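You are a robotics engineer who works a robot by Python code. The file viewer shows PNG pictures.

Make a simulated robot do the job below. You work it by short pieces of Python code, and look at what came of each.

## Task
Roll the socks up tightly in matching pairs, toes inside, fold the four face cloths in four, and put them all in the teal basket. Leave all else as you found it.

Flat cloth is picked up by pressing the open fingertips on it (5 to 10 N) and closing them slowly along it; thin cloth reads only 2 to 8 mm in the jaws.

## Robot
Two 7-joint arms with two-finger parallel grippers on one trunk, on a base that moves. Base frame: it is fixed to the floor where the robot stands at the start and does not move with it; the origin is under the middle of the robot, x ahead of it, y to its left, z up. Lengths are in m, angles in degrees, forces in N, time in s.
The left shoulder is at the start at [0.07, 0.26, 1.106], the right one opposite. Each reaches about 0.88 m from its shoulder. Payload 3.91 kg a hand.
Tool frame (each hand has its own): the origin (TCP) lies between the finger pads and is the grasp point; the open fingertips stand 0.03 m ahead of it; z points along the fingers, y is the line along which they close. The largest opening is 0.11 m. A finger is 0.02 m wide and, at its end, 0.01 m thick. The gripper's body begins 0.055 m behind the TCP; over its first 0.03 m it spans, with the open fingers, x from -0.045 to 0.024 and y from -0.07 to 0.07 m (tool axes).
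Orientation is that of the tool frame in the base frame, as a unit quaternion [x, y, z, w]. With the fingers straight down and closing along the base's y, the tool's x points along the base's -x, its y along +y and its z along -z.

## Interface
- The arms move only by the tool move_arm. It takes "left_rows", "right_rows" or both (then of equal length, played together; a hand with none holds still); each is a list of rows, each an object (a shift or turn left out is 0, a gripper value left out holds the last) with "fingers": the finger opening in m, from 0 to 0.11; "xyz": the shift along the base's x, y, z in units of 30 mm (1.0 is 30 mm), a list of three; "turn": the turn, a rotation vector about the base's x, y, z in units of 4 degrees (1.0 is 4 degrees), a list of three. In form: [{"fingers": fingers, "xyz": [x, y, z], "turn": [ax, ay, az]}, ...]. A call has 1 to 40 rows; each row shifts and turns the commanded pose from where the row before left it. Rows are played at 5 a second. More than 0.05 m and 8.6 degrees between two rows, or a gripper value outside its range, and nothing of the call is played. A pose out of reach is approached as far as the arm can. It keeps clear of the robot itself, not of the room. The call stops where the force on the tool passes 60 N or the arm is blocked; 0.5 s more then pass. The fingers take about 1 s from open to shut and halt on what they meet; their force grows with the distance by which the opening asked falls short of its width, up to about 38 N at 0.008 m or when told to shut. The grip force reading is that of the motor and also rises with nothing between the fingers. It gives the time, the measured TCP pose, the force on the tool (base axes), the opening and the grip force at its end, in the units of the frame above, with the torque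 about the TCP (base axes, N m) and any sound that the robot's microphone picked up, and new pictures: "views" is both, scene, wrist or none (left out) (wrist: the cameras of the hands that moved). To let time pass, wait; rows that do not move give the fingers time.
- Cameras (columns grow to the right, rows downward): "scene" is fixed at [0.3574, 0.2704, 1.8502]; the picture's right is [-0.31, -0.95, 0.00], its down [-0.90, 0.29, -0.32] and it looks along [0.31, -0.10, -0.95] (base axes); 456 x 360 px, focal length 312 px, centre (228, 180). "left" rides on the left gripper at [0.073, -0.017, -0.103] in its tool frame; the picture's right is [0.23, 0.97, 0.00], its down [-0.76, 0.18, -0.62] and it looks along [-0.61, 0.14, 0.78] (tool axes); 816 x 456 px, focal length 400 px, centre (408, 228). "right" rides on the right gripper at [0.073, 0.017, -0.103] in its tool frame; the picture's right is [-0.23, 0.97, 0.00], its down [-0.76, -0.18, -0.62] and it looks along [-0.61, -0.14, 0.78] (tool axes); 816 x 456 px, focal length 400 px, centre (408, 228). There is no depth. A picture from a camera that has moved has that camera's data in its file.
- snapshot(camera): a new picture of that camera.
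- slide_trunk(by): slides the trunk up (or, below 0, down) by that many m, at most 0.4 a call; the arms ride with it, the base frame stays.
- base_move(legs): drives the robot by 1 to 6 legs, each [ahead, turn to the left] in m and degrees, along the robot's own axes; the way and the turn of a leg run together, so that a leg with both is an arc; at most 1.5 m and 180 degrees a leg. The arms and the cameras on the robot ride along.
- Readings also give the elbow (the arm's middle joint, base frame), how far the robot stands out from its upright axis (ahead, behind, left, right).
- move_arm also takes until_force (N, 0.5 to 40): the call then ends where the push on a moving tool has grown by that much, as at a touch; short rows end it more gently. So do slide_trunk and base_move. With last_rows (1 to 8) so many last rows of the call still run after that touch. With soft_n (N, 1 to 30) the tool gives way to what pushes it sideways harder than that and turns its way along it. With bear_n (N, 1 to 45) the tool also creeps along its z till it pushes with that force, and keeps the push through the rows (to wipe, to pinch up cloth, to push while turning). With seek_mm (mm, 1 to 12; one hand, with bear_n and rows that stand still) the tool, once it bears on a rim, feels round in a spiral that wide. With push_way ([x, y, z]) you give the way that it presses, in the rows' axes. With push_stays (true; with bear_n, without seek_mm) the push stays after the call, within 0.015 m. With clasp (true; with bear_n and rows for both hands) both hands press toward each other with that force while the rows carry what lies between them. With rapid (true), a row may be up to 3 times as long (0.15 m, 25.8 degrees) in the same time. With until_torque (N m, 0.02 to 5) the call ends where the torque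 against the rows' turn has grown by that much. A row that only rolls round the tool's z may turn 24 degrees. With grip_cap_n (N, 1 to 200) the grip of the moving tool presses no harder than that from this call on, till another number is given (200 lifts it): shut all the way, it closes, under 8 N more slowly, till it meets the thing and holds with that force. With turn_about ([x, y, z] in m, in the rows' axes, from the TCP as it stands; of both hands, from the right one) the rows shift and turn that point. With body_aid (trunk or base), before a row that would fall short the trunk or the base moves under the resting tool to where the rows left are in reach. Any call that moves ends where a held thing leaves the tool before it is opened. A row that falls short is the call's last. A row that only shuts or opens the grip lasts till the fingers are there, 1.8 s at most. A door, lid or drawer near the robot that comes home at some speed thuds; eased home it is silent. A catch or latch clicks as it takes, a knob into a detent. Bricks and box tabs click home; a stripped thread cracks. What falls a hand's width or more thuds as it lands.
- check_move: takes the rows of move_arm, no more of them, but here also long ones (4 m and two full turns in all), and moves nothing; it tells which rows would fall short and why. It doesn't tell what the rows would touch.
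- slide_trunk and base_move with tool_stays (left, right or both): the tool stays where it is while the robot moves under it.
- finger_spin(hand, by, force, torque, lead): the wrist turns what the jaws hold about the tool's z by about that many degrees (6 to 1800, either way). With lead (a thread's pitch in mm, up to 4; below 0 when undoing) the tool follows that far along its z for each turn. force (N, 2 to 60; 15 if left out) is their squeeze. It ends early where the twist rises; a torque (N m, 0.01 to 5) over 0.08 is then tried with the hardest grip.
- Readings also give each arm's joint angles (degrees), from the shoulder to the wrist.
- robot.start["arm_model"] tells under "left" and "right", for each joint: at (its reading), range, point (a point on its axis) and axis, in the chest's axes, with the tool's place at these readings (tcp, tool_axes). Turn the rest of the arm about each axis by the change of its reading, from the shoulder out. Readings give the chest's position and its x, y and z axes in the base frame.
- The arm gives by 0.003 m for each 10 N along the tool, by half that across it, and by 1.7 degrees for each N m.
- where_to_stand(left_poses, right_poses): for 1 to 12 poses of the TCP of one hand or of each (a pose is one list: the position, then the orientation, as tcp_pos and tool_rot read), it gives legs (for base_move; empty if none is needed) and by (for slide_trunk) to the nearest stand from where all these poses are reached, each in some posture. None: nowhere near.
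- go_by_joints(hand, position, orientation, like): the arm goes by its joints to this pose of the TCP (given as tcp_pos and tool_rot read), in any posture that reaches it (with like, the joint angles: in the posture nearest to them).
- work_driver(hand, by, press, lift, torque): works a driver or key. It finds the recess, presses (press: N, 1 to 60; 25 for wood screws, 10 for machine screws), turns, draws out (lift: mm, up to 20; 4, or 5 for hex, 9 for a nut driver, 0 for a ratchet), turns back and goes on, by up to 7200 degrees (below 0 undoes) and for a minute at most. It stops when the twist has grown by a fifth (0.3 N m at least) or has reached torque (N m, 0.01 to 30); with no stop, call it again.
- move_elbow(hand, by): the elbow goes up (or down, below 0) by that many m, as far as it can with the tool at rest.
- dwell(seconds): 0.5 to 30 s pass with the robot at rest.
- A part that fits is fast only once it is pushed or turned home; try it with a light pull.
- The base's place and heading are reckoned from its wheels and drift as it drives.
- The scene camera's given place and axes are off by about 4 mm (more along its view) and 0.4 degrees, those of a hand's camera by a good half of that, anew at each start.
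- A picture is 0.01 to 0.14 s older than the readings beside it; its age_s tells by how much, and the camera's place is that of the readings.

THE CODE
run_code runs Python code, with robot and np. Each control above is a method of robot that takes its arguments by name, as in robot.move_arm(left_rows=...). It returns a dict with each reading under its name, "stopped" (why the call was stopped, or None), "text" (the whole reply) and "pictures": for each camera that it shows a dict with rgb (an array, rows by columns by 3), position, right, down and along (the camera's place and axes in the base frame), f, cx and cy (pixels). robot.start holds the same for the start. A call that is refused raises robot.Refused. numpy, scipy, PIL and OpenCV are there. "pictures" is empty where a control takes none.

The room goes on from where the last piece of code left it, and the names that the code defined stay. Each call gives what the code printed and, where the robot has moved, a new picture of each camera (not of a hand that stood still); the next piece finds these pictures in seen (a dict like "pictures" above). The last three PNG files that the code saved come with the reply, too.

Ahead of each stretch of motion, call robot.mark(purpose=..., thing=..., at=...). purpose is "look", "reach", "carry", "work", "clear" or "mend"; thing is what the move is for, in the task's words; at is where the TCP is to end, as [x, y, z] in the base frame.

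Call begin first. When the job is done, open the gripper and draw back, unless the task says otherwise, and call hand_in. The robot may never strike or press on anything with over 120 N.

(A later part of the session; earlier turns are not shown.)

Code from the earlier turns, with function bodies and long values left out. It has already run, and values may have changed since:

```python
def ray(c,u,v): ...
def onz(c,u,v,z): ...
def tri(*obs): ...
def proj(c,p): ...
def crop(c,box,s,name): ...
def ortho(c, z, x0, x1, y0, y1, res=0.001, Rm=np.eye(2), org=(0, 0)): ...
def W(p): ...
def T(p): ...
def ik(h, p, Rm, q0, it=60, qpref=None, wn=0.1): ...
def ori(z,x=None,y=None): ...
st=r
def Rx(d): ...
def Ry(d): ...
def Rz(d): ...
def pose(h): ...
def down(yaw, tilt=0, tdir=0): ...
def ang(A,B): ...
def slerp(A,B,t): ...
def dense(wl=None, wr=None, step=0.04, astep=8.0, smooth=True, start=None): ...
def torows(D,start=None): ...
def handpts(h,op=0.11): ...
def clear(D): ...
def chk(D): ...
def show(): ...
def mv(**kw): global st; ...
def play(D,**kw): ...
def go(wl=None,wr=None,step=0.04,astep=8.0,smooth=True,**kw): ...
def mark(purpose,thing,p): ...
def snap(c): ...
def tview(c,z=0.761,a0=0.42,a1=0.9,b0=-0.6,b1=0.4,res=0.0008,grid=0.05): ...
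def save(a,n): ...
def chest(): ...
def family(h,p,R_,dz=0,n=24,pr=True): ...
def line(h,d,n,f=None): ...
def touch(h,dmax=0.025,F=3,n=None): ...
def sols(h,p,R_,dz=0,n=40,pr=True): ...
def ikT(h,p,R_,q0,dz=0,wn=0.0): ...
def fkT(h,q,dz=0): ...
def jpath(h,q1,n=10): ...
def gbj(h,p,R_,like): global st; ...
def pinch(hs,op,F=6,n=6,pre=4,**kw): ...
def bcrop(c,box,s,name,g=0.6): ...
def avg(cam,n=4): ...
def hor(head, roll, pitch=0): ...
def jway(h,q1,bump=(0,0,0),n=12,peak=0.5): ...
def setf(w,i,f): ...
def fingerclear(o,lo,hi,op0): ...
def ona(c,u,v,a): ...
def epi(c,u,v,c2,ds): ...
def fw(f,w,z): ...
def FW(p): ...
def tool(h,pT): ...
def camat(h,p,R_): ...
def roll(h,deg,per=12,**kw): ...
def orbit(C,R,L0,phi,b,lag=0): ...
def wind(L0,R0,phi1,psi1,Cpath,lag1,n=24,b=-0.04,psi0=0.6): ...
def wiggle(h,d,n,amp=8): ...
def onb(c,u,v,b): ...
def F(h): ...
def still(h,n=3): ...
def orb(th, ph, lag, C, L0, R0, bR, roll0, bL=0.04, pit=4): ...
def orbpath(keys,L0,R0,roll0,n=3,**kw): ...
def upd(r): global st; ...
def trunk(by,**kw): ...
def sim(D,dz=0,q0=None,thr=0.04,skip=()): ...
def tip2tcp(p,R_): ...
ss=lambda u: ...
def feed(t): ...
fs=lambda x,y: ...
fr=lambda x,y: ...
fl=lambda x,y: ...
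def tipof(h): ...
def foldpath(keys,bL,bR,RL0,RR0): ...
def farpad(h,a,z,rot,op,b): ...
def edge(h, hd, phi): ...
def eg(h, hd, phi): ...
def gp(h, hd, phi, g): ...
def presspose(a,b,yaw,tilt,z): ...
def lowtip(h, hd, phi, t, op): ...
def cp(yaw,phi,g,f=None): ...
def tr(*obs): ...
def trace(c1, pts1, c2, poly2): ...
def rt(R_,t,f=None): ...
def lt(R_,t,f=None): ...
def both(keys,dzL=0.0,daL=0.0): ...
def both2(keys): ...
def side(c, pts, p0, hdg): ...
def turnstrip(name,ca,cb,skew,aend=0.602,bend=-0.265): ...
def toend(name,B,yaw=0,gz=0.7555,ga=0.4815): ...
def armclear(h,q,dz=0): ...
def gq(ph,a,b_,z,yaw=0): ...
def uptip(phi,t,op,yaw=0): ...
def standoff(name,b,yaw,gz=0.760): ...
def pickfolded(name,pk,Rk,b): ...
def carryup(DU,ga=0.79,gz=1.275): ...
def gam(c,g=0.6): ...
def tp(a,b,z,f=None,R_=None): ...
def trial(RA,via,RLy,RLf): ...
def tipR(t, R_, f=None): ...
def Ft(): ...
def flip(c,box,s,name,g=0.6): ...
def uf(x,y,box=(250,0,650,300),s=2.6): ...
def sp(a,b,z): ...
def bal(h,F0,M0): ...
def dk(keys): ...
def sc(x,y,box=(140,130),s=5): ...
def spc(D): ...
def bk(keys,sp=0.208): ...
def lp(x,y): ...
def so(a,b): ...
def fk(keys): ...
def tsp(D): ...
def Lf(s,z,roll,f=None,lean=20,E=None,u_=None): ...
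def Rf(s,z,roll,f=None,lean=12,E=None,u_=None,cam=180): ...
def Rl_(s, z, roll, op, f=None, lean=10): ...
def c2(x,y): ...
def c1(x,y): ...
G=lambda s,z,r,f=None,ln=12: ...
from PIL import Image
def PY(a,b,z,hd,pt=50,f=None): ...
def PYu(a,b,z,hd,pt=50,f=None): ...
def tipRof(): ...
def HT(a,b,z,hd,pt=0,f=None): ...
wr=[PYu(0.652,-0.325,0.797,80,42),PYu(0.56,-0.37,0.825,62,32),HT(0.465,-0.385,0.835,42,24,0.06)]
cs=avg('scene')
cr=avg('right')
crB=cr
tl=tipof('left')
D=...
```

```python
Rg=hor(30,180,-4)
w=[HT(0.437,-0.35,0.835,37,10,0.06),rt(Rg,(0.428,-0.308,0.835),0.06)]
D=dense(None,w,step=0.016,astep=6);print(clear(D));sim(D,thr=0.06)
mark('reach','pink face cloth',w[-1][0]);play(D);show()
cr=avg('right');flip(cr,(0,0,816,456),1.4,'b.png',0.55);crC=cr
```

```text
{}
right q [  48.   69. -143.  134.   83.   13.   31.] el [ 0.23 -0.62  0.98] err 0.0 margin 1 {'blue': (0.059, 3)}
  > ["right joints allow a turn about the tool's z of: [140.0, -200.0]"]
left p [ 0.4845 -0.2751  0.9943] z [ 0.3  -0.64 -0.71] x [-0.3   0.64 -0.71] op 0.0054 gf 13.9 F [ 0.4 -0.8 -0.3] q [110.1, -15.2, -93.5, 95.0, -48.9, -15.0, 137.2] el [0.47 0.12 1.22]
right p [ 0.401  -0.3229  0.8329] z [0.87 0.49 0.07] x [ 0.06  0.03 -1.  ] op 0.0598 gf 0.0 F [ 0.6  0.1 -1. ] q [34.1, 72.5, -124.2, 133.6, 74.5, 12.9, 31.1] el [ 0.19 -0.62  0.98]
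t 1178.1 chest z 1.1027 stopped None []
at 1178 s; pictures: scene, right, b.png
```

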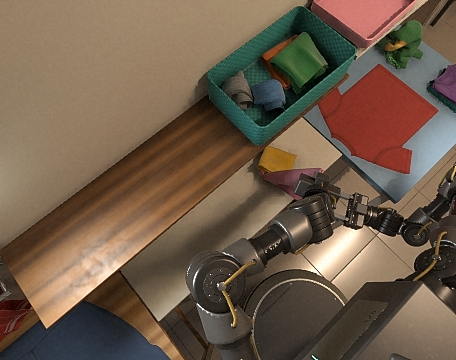

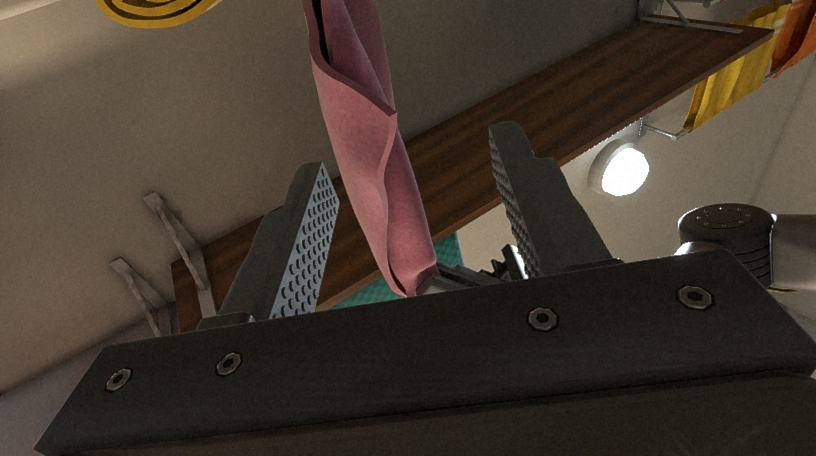

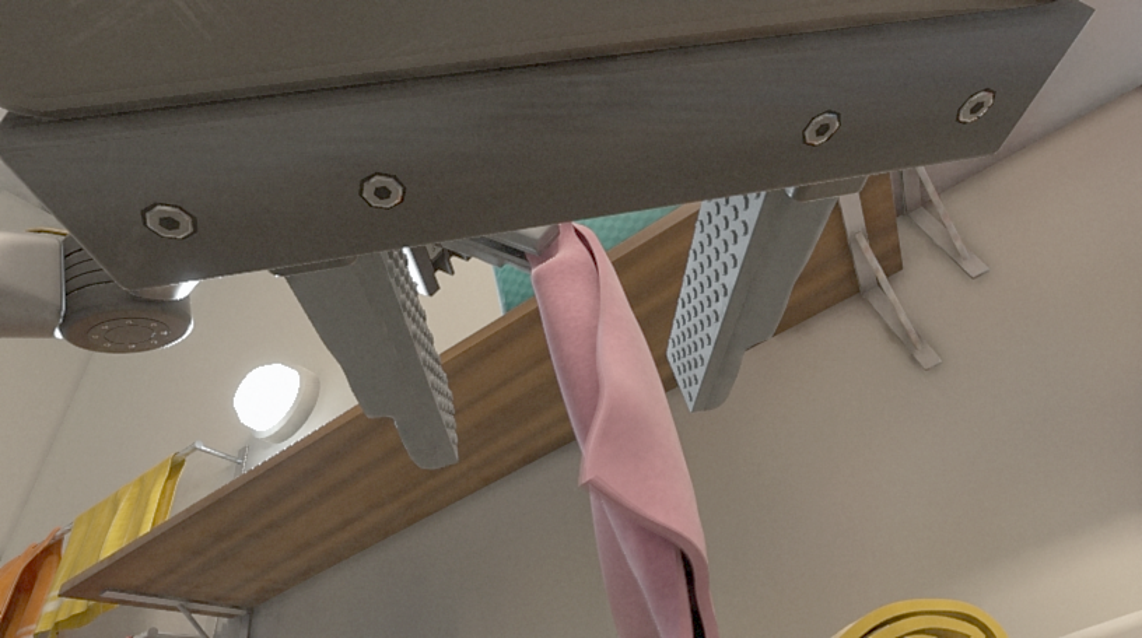

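```python
flip(crC,(270,0,470,310),3.6,'a.png',0.55)
print(tr((crB,581,101),(crC,396,112)))
trace(crB,[(575,120),(568,145),(560,164)],crC,[(396,112),(388,145),(382,180),(386,220),(390,270)])
trace(crB,[(560,96),(530,89),(503,84),(480,75)],crC,[(396,112),(370,96),(345,77),(325,66),(314,55),(309,20)])
```

```text
(array([ 0.4455, -0.2998,  0.8252]), [0.0004, 0.0004])
(575, 120) [ 0.446  -0.3048  0.833 ] [0.0, 0.0]
(568, 145) [ 0.448  -0.3092  0.8431] [0.0, 0.0]
(560, 164) [ 0.4521 -0.3107  0.8513] [0.0, 0.0]
(560, 96) [ 0.4533 -0.3026  0.8215] [0.0001, 0.0001]
(530, 89) [ 0.466  -0.3066  0.8153] [0.0, 0.0]
(503, 84) [ 0.478  -0.3108  0.81  ] [0.0, 0.0]
(480, 75) [ 0.4918 -0.3108  0.8026] [0.0, 0.0]
at 1178 s; pictures: a.png
```

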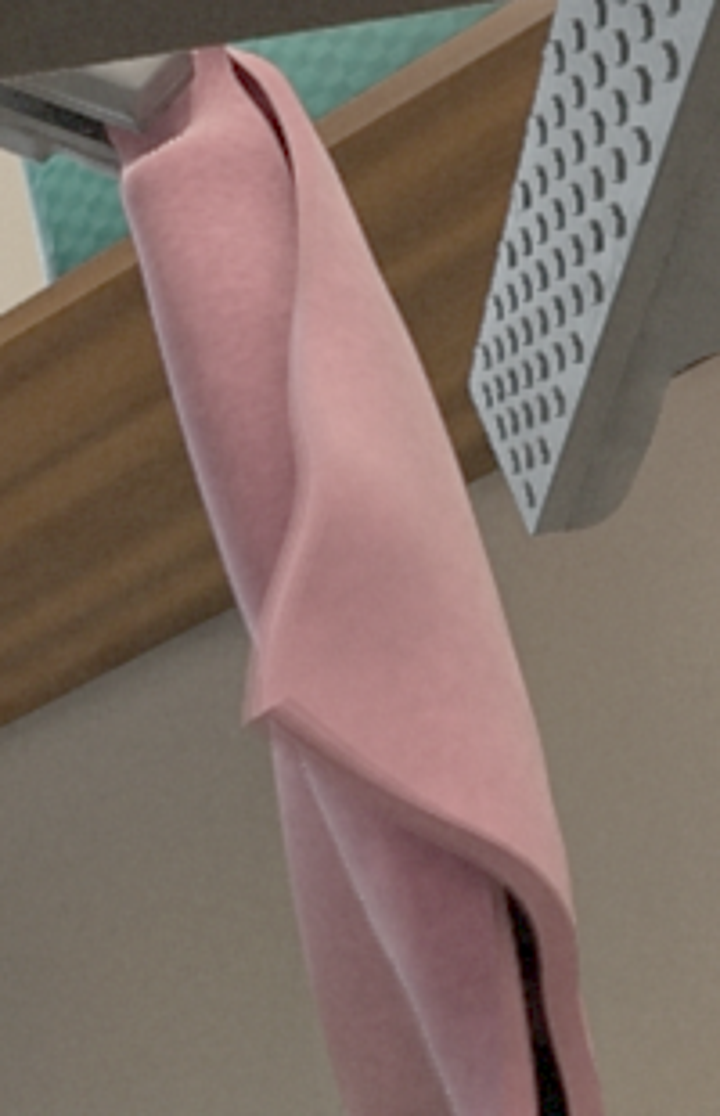

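```python
Rg=hor(23,180,-4)
w=[rt(Rg,(0.4685,-0.3015,0.8325),0.05)]
D=dense(None,w,step=0.012,astep=3);chk(D)
mark('reach','pink face cloth',w[-1][0]);play(D)
c1=avg('right');print(tipof('right'),st['right_joint angles'],T(st['right_elbow']))
mv(right_rows=[{'fingers':0.036},{'fingers':0.024},{'fingers':0.012},{'fingers':0.0},{}],grip_cap_n=30);show()
cr=avg('right');flip(c1,(250,0,560,310),3,'a.png',0.55);flip(cr,(250,0,560,310),3,'b.png',0.55)
```

```text
rows 4 clear {} | every row is in reach
  > ["right joints allow a turn about the tool's z of: [140.0, -200.0]"]
[ 0.4681 -0.3012  0.8425] [28.8, 67.3, -111.5, 132.9, 74.7, 2.9, 28.4] [ 0.2035 -0.61    0.947 ]
  > ["right joints allow a turn about the tool's z of: [140.0, -200.0]"]
left p [ 0.4845 -0.2751  0.9941] z [ 0.3  -0.64 -0.71] x [-0.3   0.64 -0.71] op 0.0054 gf 13.7 F [ 0.4 -0.6 -0.2] q [110.0, -15.3, -93.6, 95.0, -48.8, -15.0, 137.2] el [0.47 0.12 1.22]
right p [ 0.4406 -0.3131  0.8298] z [0.92 0.4  0.07] x [ 0.06  0.03 -1.  ] op 0.0027 gf 37.3 F [ 0.3 -0.3 -1. ] q [28.7, 67.3, -111.5, 132.8, 74.7, 3.1, 28.6] el [ 0.2  -0.61  0.95]
t 1182.5 chest z 1.1033 stopped None []
at 1183 s; pictures: scene, right, a.png, b.png
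```

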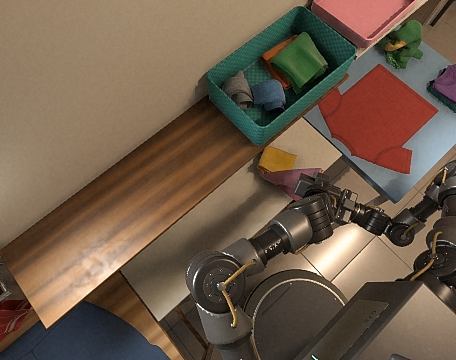

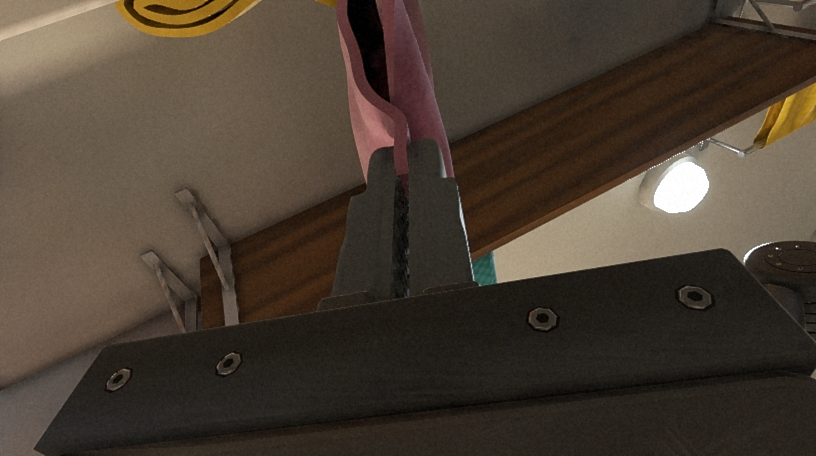

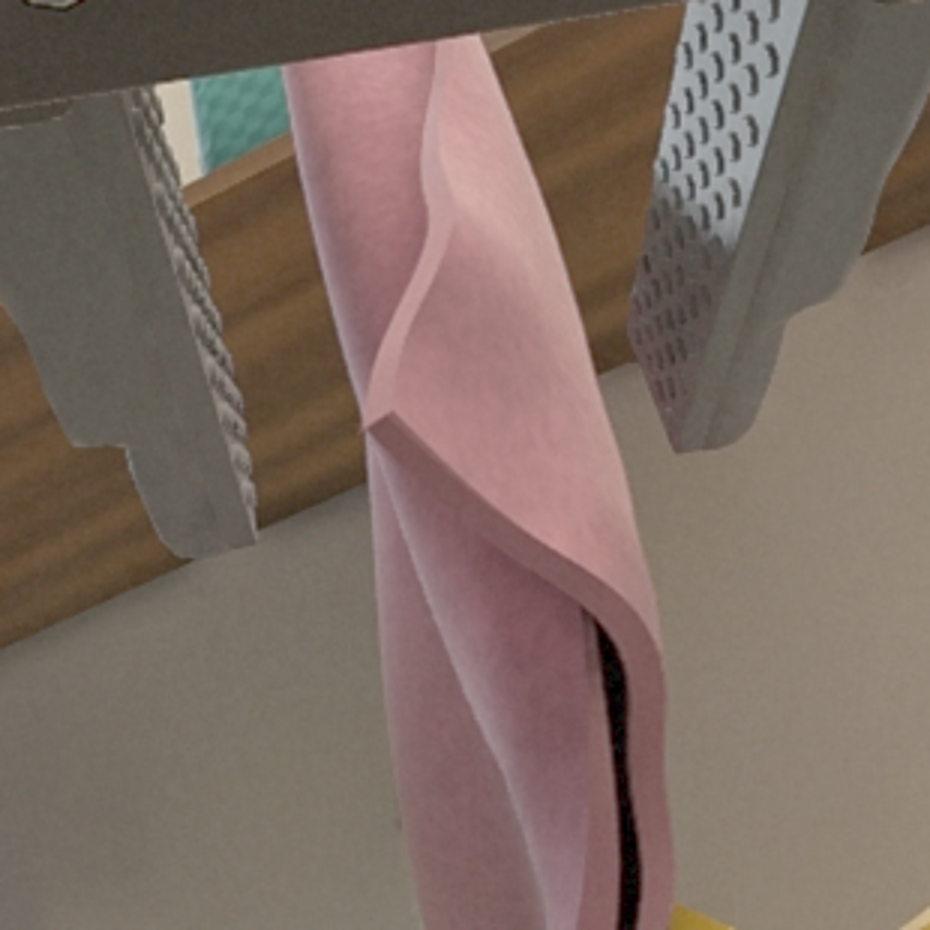

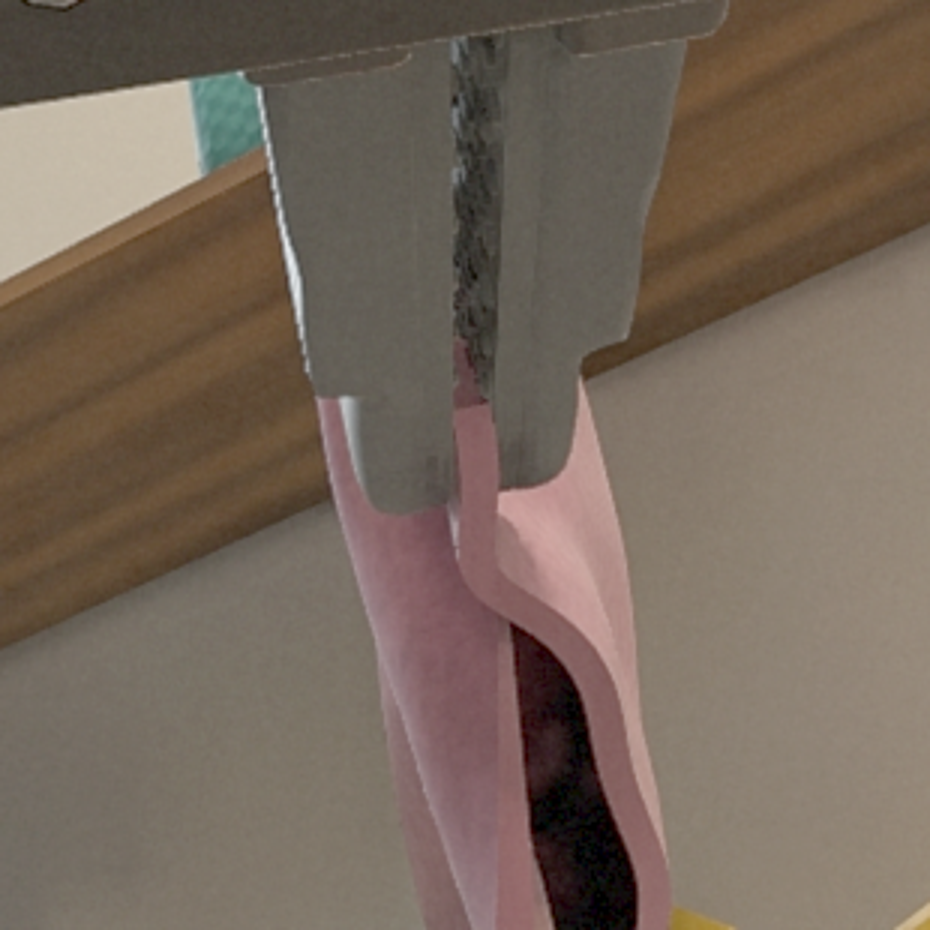

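```python
J=np.array([0.657,-0.253,0.775])
def HL(a,b,z,hd,pt=0,f=None): return rt(hor(hd,180,pt),(a,b,z),f)
def tips(D):
    for a,b in zip(D['left'],D['right']):
        tl=a[0]+0.03*a[1][:,2];tr_=b[0]+0.03*b[1][:,2]
        print('%.3f/%.3f/%.3f'%(np.linalg.norm(tl-tr_),np.linalg.norm(tl-J),np.linalg.norm(tr_-J)),end=' ')
    print()
def ctip(h):
    p,R_=pose(h);return p+0.03*R_[:,2]
print(ctip('left'),ctip('right'))
wl=[HL(0.515,-0.215,0.978,-70,38),HL(0.54,-0.145,0.975,-76,30),HL(0.56,-0.105,0.972,-78,24)]
wr=[HT(0.482,-0.295,0.862,45,8),HT(0.508,-0.283,0.895,68,22),HT(0.535,-0.272,0.922,85,30)]
D=dense(wl,wr,step=0.016,astep=6);chk(D);sim(D,thr=0.06);tips(D)
```

```text
[ 0.4934 -0.2943  0.9729] [ 0.468  -0.3012  0.8319]
rows 14 clear {} | every row is in reach
left q [ 92.  27. -95. 116. -20. -10.  94.] el [0.48 0.39 1.11] err 0.0 margin 11 {'shelf': (0.031, 13)}
right q [ 85.  72. -88. 111. -39.  37.  60.] el [ 0.28 -0.62  1.09] err 0.0 margin 10 {}
0.140/0.256/0.202 0.139/0.254/0.201 0.139/0.252/0.200 0.140/0.251/0.200 0.142/0.250/0.199 0.144/0.250/0.198 0.146/0.250/0.197 0.149/0.250/0.195 0.153/0.251/0.194 0.158/0.253/0.194 0.163/0.256/0.193 0.166/0.258/0.192 0.171/0.261/0.192 0.176/0.265/0.192
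at 1183 s; pictures: scene
```

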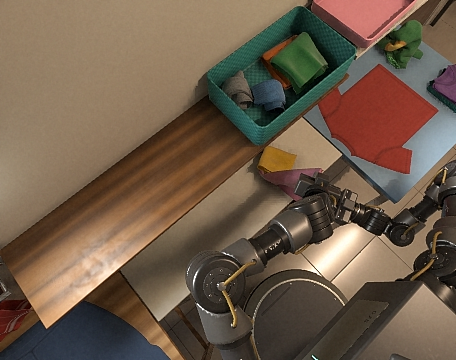

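```python
mark('work','pink face cloth',wr[-1][0])
D1={h:o[:11] for h,o in D.items()}
play(D1);show();print(ctip('left'),ctip('right'))
cs=avg('scene');cl=avg('left');cr=avg('right');flip(cl,(0,0,816,456),1.4,'a.png',0.6);flip(cr,(0,0,816,456),1.4,'b.png',0.55)
bcrop(cs,(220,130,350,240),8,'c.png',0.7)
```

```text
> ["left joints allow a turn about the tool's z of: [290.0, -70.0]", "right joints allow a turn about the tool's z of: [100.0, -230.0]"]
left p [ 0.5362 -0.1154  0.9889] z [ 0.21 -0.84 -0.49] x [-0.12  0.48 -0.87] op 0.0054 gf 14.2 F [ 0.1 -1.7 -0.3] q [97.3, 19.1, -95.7, 115.9, -26.4, -15.4, 104.6] el [0.49 0.34 1.15]
right p [ 0.5028 -0.3073  0.9092] z [ 0.33  0.86 -0.38] x [-0.13 -0.36 -0.92] op 0.0027 gf 36.6 F [ 0.3  0.1 -0.2] q [71.7, 83.0, -88.9, 122.9, -17.0, 22.7, 66.1] el [ 0.2  -0.64  1.08]
t 1186.0 chest z 1.1019 stopped None []
[ 0.5425 -0.1407  0.9741] [ 0.5127 -0.2814  0.8977]
at 1186 s; pictures: scene, right, left, a.png, b.png, c.png
```

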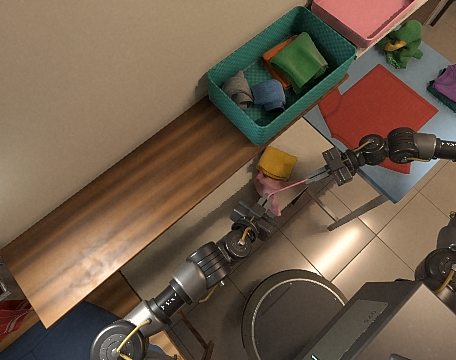

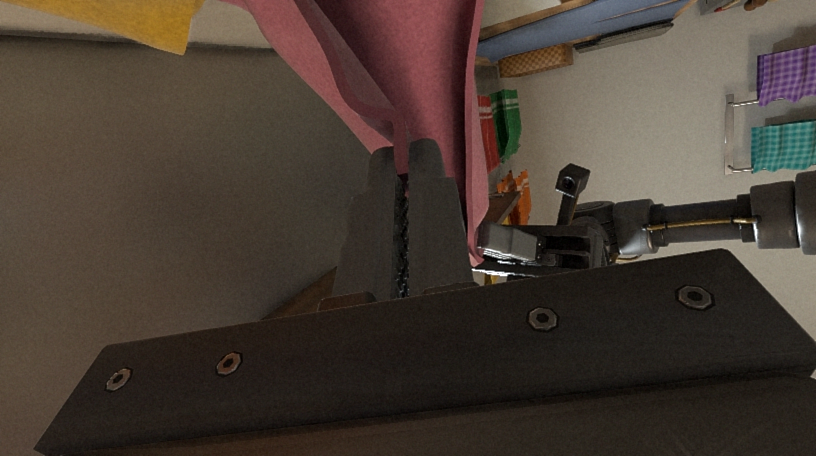

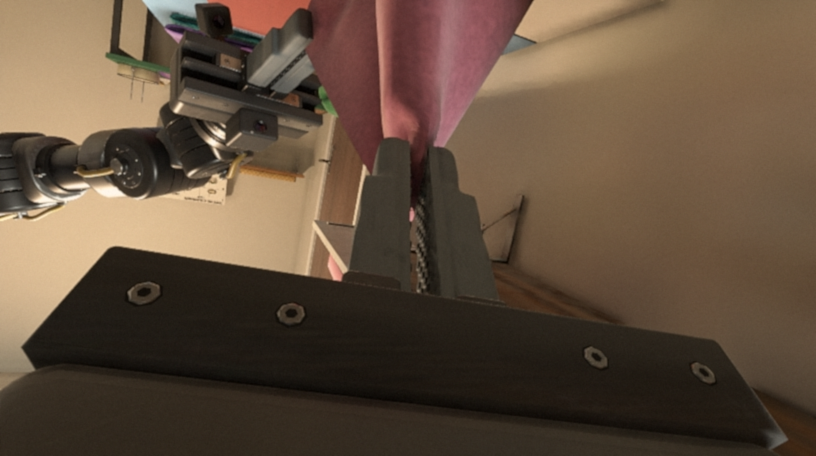

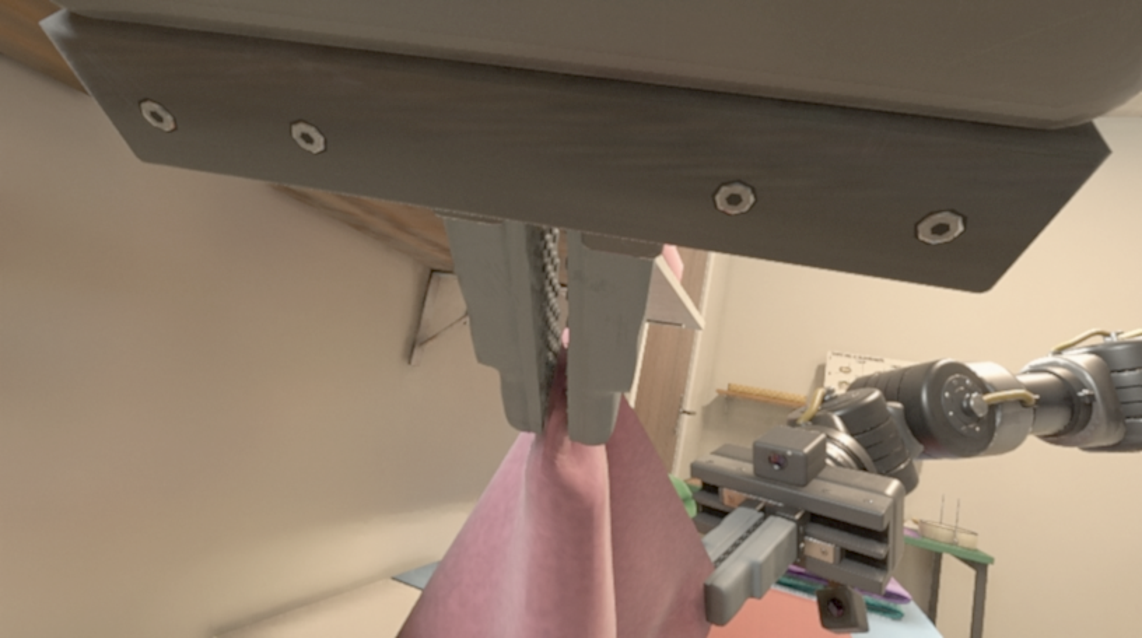

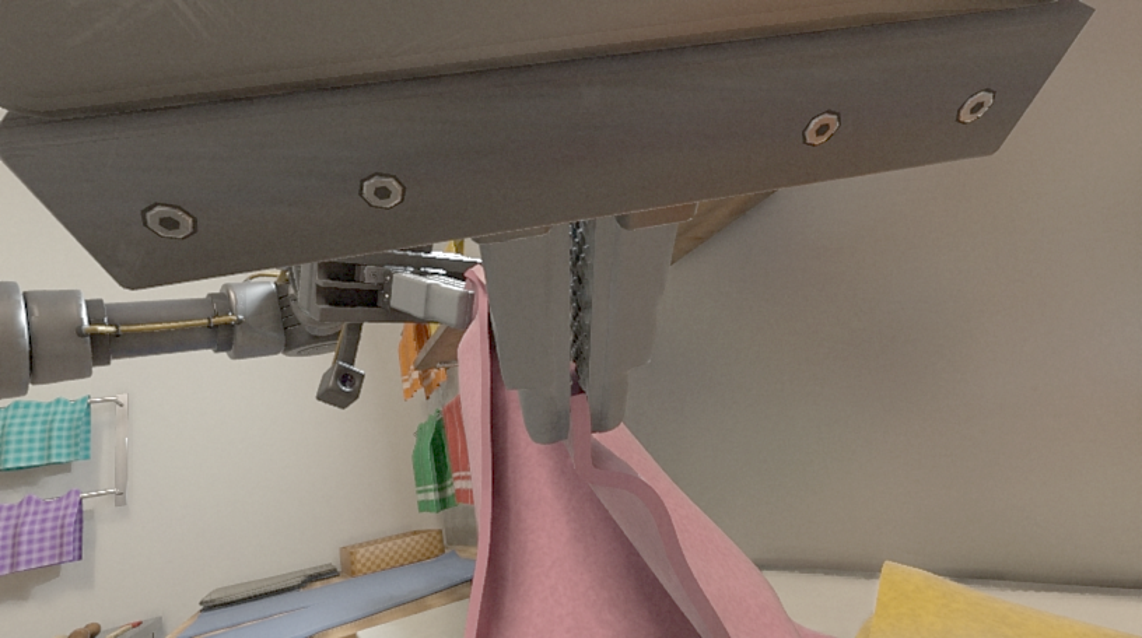

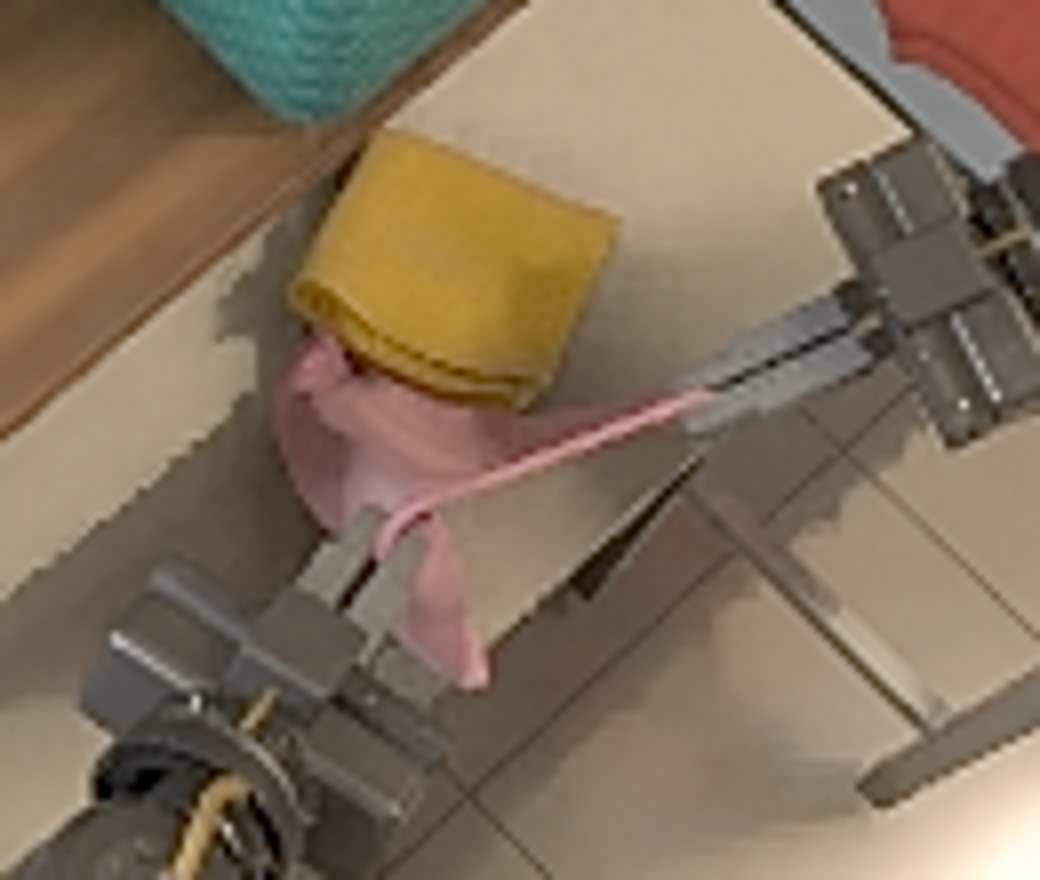

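```python
for aL,hl,pl in ((0.64,-80,8),(0.65,-72,8),(0.65,-80,0),(0.66,-70,3)):
    wl=[HL(0.565,-0.11,0.985,-76,18),HL(0.60,-0.088,0.992,(hl-76)/2,pl+3),HL(aL,-0.078,0.992,hl,pl)]
    wr=[HT(0.535,-0.265,0.925,72,22),HT(0.565,-0.247,0.95,74,22),HT(0.595,-0.235,0.96,74,20)]
    D=dense(wl,wr,step=0.016,astep=6);print(aL,hl,pl,clear(D));sim(D,thr=0.06)
tips(D)
```

```text
0.64 -80 8 {('left', 'shelf'): (0.006, 7)}
left q [ 83.  31. -92. 100.  -5.  10.  81.] el [0.47 0.41 1.06] err 0.0 margin 27 {'shelf': (0.005, 7)}
right q [ 80.  69. -84. 111. -24.  28.  73.] el [ 0.29 -0.61  1.08] err 0.0 margin 22 {'shelf': (0.041, 7), 'bFront': (0.059, 7)}
0.65 -72 8 {('left', 'shelf'): (0.015, 8)}
left q [ 82.  31. -92. 104.  -4.  -2.  82.] el [0.47 0.42 1.05] err 0.0 margin 27 {'shelf': (0.015, 8)}
right q [ 80.  69. -84. 111. -24.  28.  73.] el [ 0.29 -0.61  1.08] err 0.0 margin 22 {'shelf': (0.041, 8), 'bFront': (0.059, 8)}
0.65 -80 0 {('left', 'shelf'): (0.028, 2)}
left q [ 77.  30. -91.  97.   3.  14.  78.] el [0.46 0.41 1.03] err 0.0 margin 27 {'shelf': (0.028, 2)}
right q [ 80.  69. -84. 111. -24.  28.  73.] el [ 0.29 -0.61  1.08] err 0.0 margin 22 {'shelf': (0.041, 8), 'bFront': (0.059, 8)}
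0.66 -70 3 {('left', 'shelf'): (0.028, 2)}
left q [ 78.  31. -91. 103.   2.  -2.  79.] el [0.46 0.41 1.03] err 0.0 margin 27 {'shelf': (0.028, 2)}
right q [ 80.  69. -84. 111. -24.  28.  73.] el [ 0.29 -0.61  1.08] err 0.0 margin 22 {'shelf': (0.041, 8), 'bFront': (0.059, 8)}
0.165/0.261/0.191 0.167/0.266/0.192 0.168/0.270/0.193 0.168/0.274/0.195 0.168/0.277/0.196 0.169/0.277/0.197 0.170/0.277/0.196 0.171/0.277/0.196 0.173/0.279/0.196
at 1186 s; pictures: none, as the robot has not moved
```

```python
wl=[HL(0.56,-0.112,0.985,-77,14),HL(0.60,-0.09,0.994,-80,3),HL(0.652,-0.080,0.994,-82,0)]
wr=[HT(0.535,-0.265,0.925,72,22),HT(0.565,-0.247,0.95,74,22),HT(0.598,-0.237,0.962,74,20)]
D=dense(wl,wr,step=0.014,astep=5);chk(D);sim(D,thr=0.06);tips(D)
mark('work','pink face cloth',wl[-1][0]);play(D);show();print(ctip('left'),ctip('right'))
cs=avg('scene');cl=avg('left');cr=avg('right');flip(cl,(0,0,816,456),1.4,'a.png',0.6);flip(cr,(0,0,816,456),1.4,'b.png',0.55)
bcrop(cs,(200,120,340,240),8,'c.png',0.7)
```

```text
rows 11 clear {('left', 'shelf'): (0.029, 9)} | every row is in reach
left q [ 78.  29. -91.  94.   2.  17.  78.] el [0.47 0.41 1.03] err 0.0 margin 27 {'shelf': (0.029, 9)}
right q [ 80.  69. -83. 110. -24.  29.  73.] el [ 0.3  -0.61  1.08] err 0.0 margin 22 {'shelf': (0.037, 10), 'bFront': (0.056, 10)}
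0.163/0.260/0.191 0.164/0.264/0.192 0.165/0.269/0.193 0.166/0.271/0.194 0.166/0.274/0.194 0.166/0.276/0.196 0.167/0.278/0.197 0.167/0.278/0.197 0.168/0.278/0.196 0.168/0.278/0.196 0.169/0.279/0.197 
  > ["left joints allow a turn about the tool's z of: [270.0, -120.0]", "right joints allow a turn about the tool's z of: [100.0, -250.0]"]
left p [ 0.648  -0.0502  0.9935] z [ 0.13 -0.99  0.  ] x [ 0.  0. -1.] op 0.0054 gf 13.1 F [-1.4 -5.5 -0.7] q [77.1, 29.0, -89.7, 93.9, 1.5, 17.9, 77.8] el [0.47 0.41 1.03]
right p [ 0.5906 -0.2626  0.9733] z [ 0.26  0.9  -0.35] x [-0.1  -0.34 -0.94] op 0.0027 gf 36.3 F [1.6 3.8 0.1] q [81.5, 68.4, -84.4, 110.0, -24.7, 28.7, 73.5] el [ 0.3  -0.61  1.08]
t 1188.8 chest z 1.1025 stopped None []
[ 0.6519 -0.0799  0.9935] [ 0.5983 -0.2356  0.9628]
at 1190 s; pictures: scene, right, left, a.png, b.png, c.png
```

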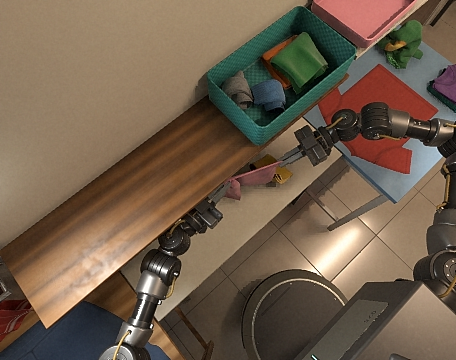

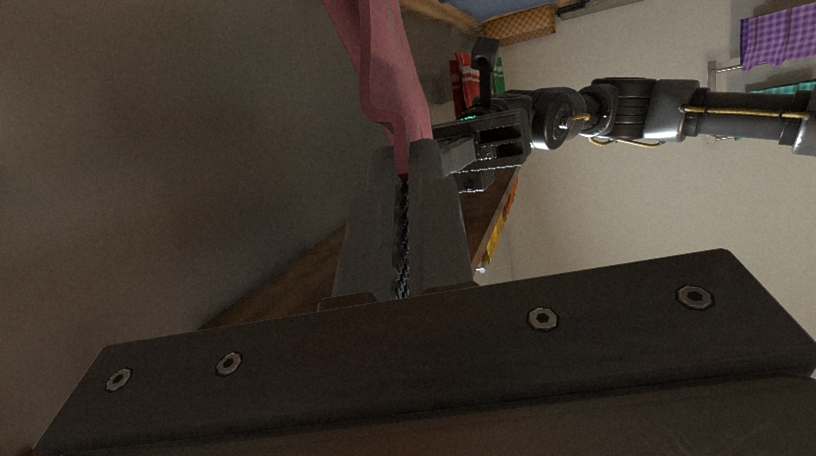

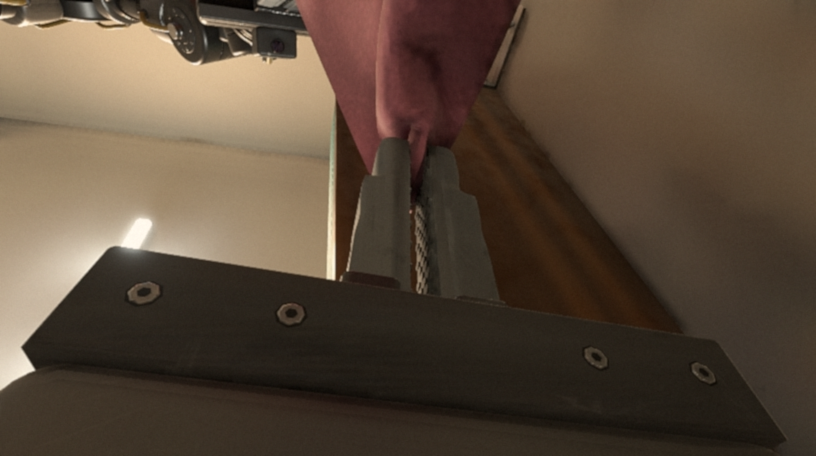

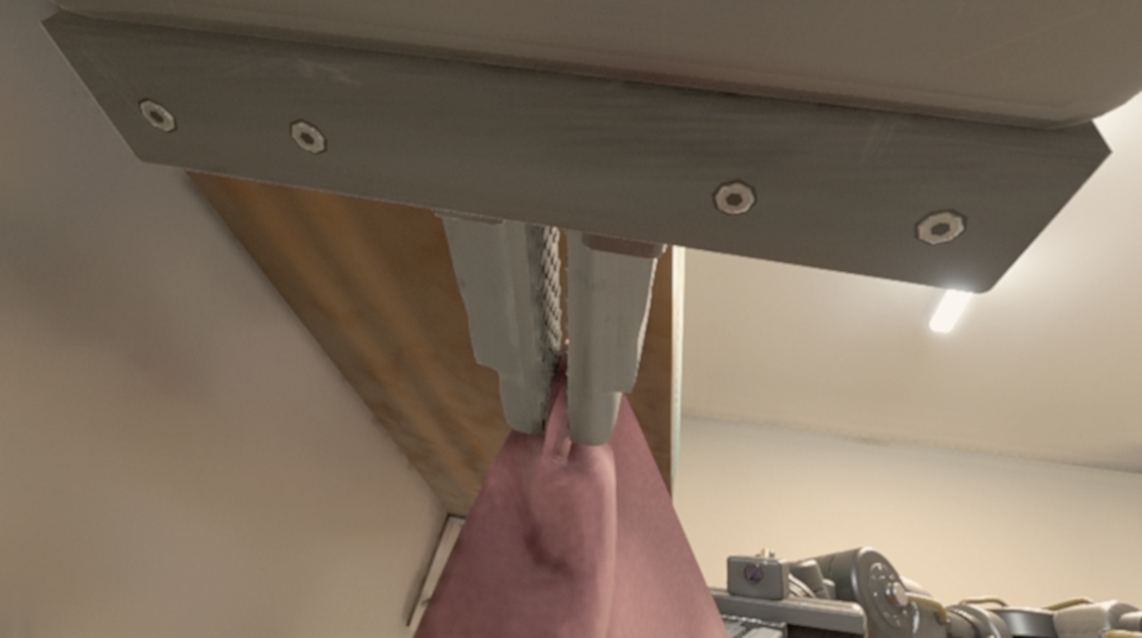

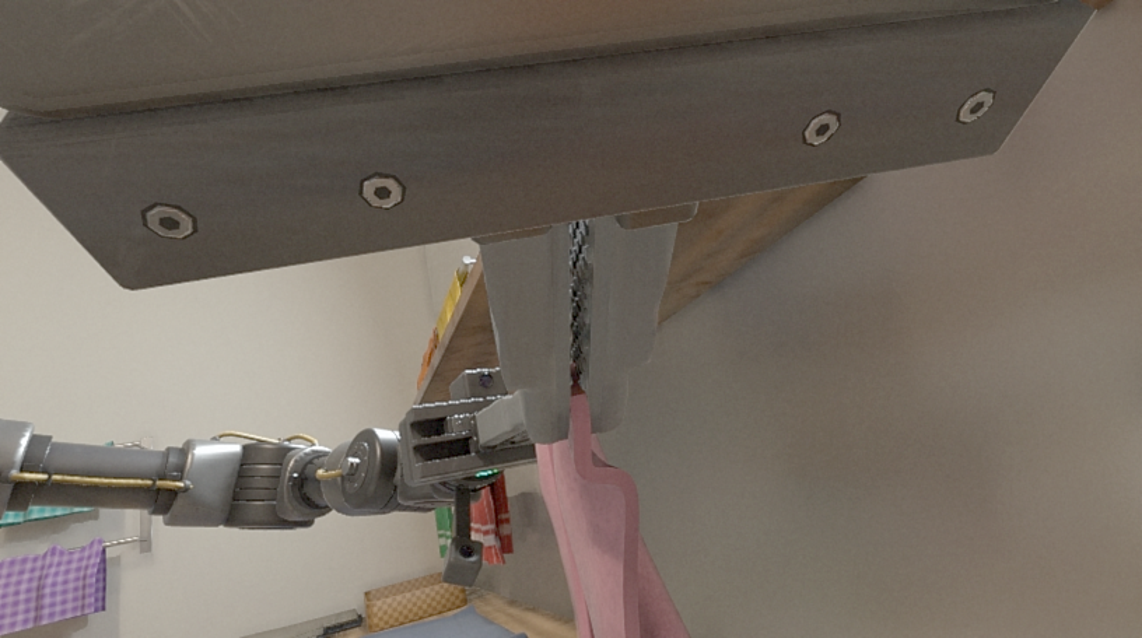

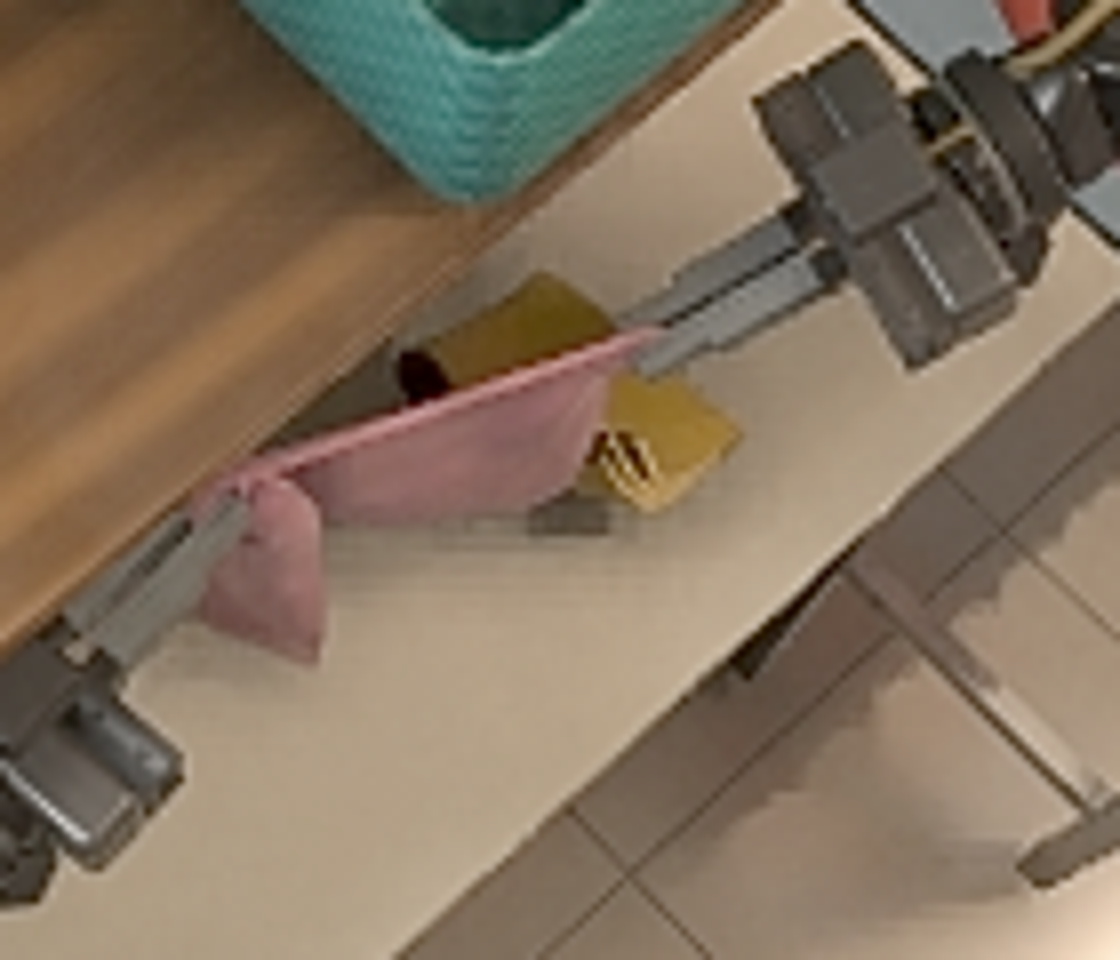

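```python
for px in ((239.9,202.9),(225.6,197.8),(240,185),(236,180)):print(px,T(onz(cs,*px,0.768)).round(3),T(onz(cs,*px,0.85)).round(3),T(onz(cs,*px,0.97)).round(3))
wl=[HL(0.625,-0.078,0.972,-82,8),HL(0.615,-0.066,0.92,-83,22),HL(0.65,-0.052,0.85,-85,35),HL(0.70,-0.042,0.784,-88,42)]
wr=[HT(0.592,-0.233,0.953,75,21),HT(0.60,-0.224,0.925,78,25),HT(0.645,-0.208,0.875,82,31),HT(0.695,-0.197,0.826,84,35)]
D=dense(wl,wr,step=0.016,astep=5);chk(D);sim(D,thr=0.06);tips(D)
```

```text
(239.9, 202.9) [ 0.62  -0.112  0.768] [ 0.606 -0.096  0.85 ] [ 0.585 -0.071  0.97 ]
(225.6, 197.8) [ 0.667 -0.086  0.768] [ 0.65  -0.072  0.85 ] [ 0.624 -0.05   0.97 ]
(240, 185) [ 0.669 -0.157  0.768] [ 0.651 -0.138  0.85 ] [ 0.626 -0.108  0.97 ]
(236, 180) [ 0.693 -0.159  0.768] [ 0.674 -0.139  0.85 ] [ 0.645 -0.11   0.97 ]
rows 15 clear {('left', 'shelf'): (0.027, 0), ('right', 'shelf'): (0.029, 6)} | every row is in reach
left q [  86.   15. -110.   67.  -25.   28.   69.] el [0.5  0.32 1.07] err 0.0 margin 37 {'shelf': (0.004, 9), 'table': (0.014, 14)}
right q [ 83.  42. -98.  75. -36.  38.  53.] el [ 0.43 -0.5   1.06] err 0.0 margin 34 {'shelf': (0.003, 11), 'bFront': (0.023, 11), 'table': (0.056, 14)}
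0.163/0.272/0.194 0.160/0.265/0.189 0.159/0.256/0.182 0.158/0.248/0.173 0.158/0.240/0.163 0.158/0.233/0.151 0.158/0.227/0.140 0.158/0.221/0.128 0.158/0.217/0.118 0.158/0.214/0.109 0.158/0.212/0.101 0.159/0.211/0.094 0.159/0.211/0.089 0.160/0.213/0.086 0.161/0.216/0.085
at 1191 s; pictures: scene
```

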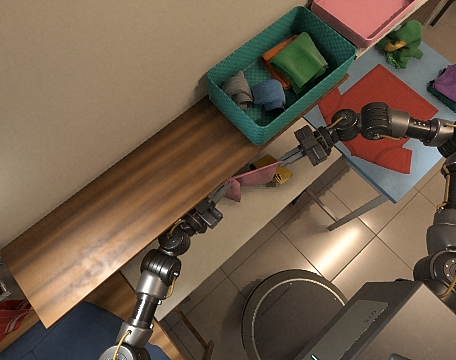

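```python
wl=[HL(0.625,-0.079,0.968,-80,3),HL(0.615,-0.066,0.915,-78,12),HL(0.648,-0.052,0.848,-78,25),HL(0.695,-0.042,0.785,-80,40)]
wr=[HT(0.592,-0.233,0.948,73,18),HT(0.60,-0.224,0.918,72,18),HT(0.643,-0.208,0.868,73,23),HT(0.690,-0.197,0.826,76,30)]
D=dense(wl,wr,step=0.016,astep=5);chk(D);sim(D,thr=0.06);tips(D)
p,R_=D['right'][-1][:2];print((handpts('right')[:,:3]@R_.T+p).round(3)[[0,2,6,8,15,16]])
```

```text
rows 15 clear {('left', 'table'): (0.03, 14)} | every row is in reach
left q [  84.   19. -107.   76.  -23.   16.   74.] el [0.49 0.34 1.06] err 0.0 margin 40 {'shelf': (0.03, 14), 'table': (0.015, 14)}
right q [ 78.  48. -94.  84. -27.  30.  61.] el [ 0.4  -0.53  1.04] err 0.0 margin 33 {'shelf': (0.043, 14), 'table': (0.044, 14)}
0.163/0.271/0.193 0.160/0.264/0.187 0.158/0.256/0.180 0.158/0.248/0.171 0.158/0.241/0.162 0.158/0.235/0.152 0.158/0.228/0.140 0.158/0.222/0.128 0.157/0.218/0.116 0.157/0.214/0.106 0.158/0.212/0.098 0.158/0.211/0.092 0.159/0.211/0.087 0.159/0.212/0.084 0.160/0.215/0.083 
[[ 0.746 -0.264  0.907]
 [ 0.678 -0.247  0.907]
 [ 0.737 -0.297  0.848]
 [ 0.669 -0.28   0.848]
 [ 0.635 -0.347  0.827]
 [ 0.627 -0.381  0.851]]
at 1191 s; pictures: scene
```

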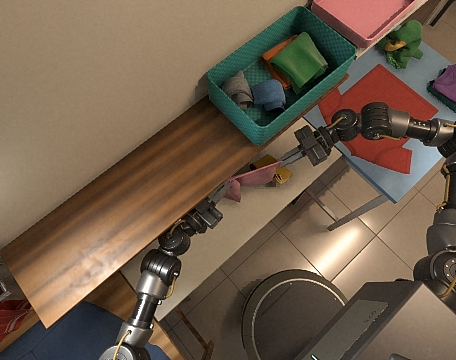

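```python
wr[-1]=HT(0.690,-0.195,0.834,76,30)
D=dense(wl,wr,step=0.016,astep=5)
mark('mend','pink face cloth',wl[-1][0])
D1={h:o[:7] for h,o in D.items()};D2={h:o[7:] for h,o in D.items()}
play(D1);show();print(ctip('left'),ctip('right'))
cs=avg('scene');cl=avg('left');cr=avg('right');flip(cl,(0,0,816,456),1.4,'a.png',0.6);flip(cr,(0,0,816,456),1.4,'b.png',0.55)
bcrop(cs,(200,120,340,240),8,'c.png',0.7)
```

```text
> ["left joints allow a turn about the tool's z of: [260.0, -110.0]", "right joints allow a turn about the tool's z of: [100.0, -250.0]"]
left p [ 0.6183 -0.0347  0.9033] z [ 0.2  -0.94 -0.27] x [-0.06  0.27 -0.96] op 0.0051 gf 13.7 F [ 0.4 -0.7  0.4] q [78.3, 31.6, -97.7, 101.7, -5.6, 4.5, 75.5] el [0.46 0.42 1.03]
right p [ 0.6028 -0.2475  0.9125] z [ 0.29  0.9  -0.33] x [-0.1  -0.32 -0.94] op 0.0027 gf 36.3 F [ 0.2 -0.5 -0.6] q [73.8, 64.9, -86.9, 107.1, -17.5, 24.7, 68.7] el [ 0.31 -0.6   1.05]
t 1193.3 chest z 1.1027 stopped None []
[ 0.6244 -0.0629  0.8951] [ 0.6115 -0.2205  0.9026]
at 1193 s; pictures: scene, right, left, a.png, b.png, c.png
```

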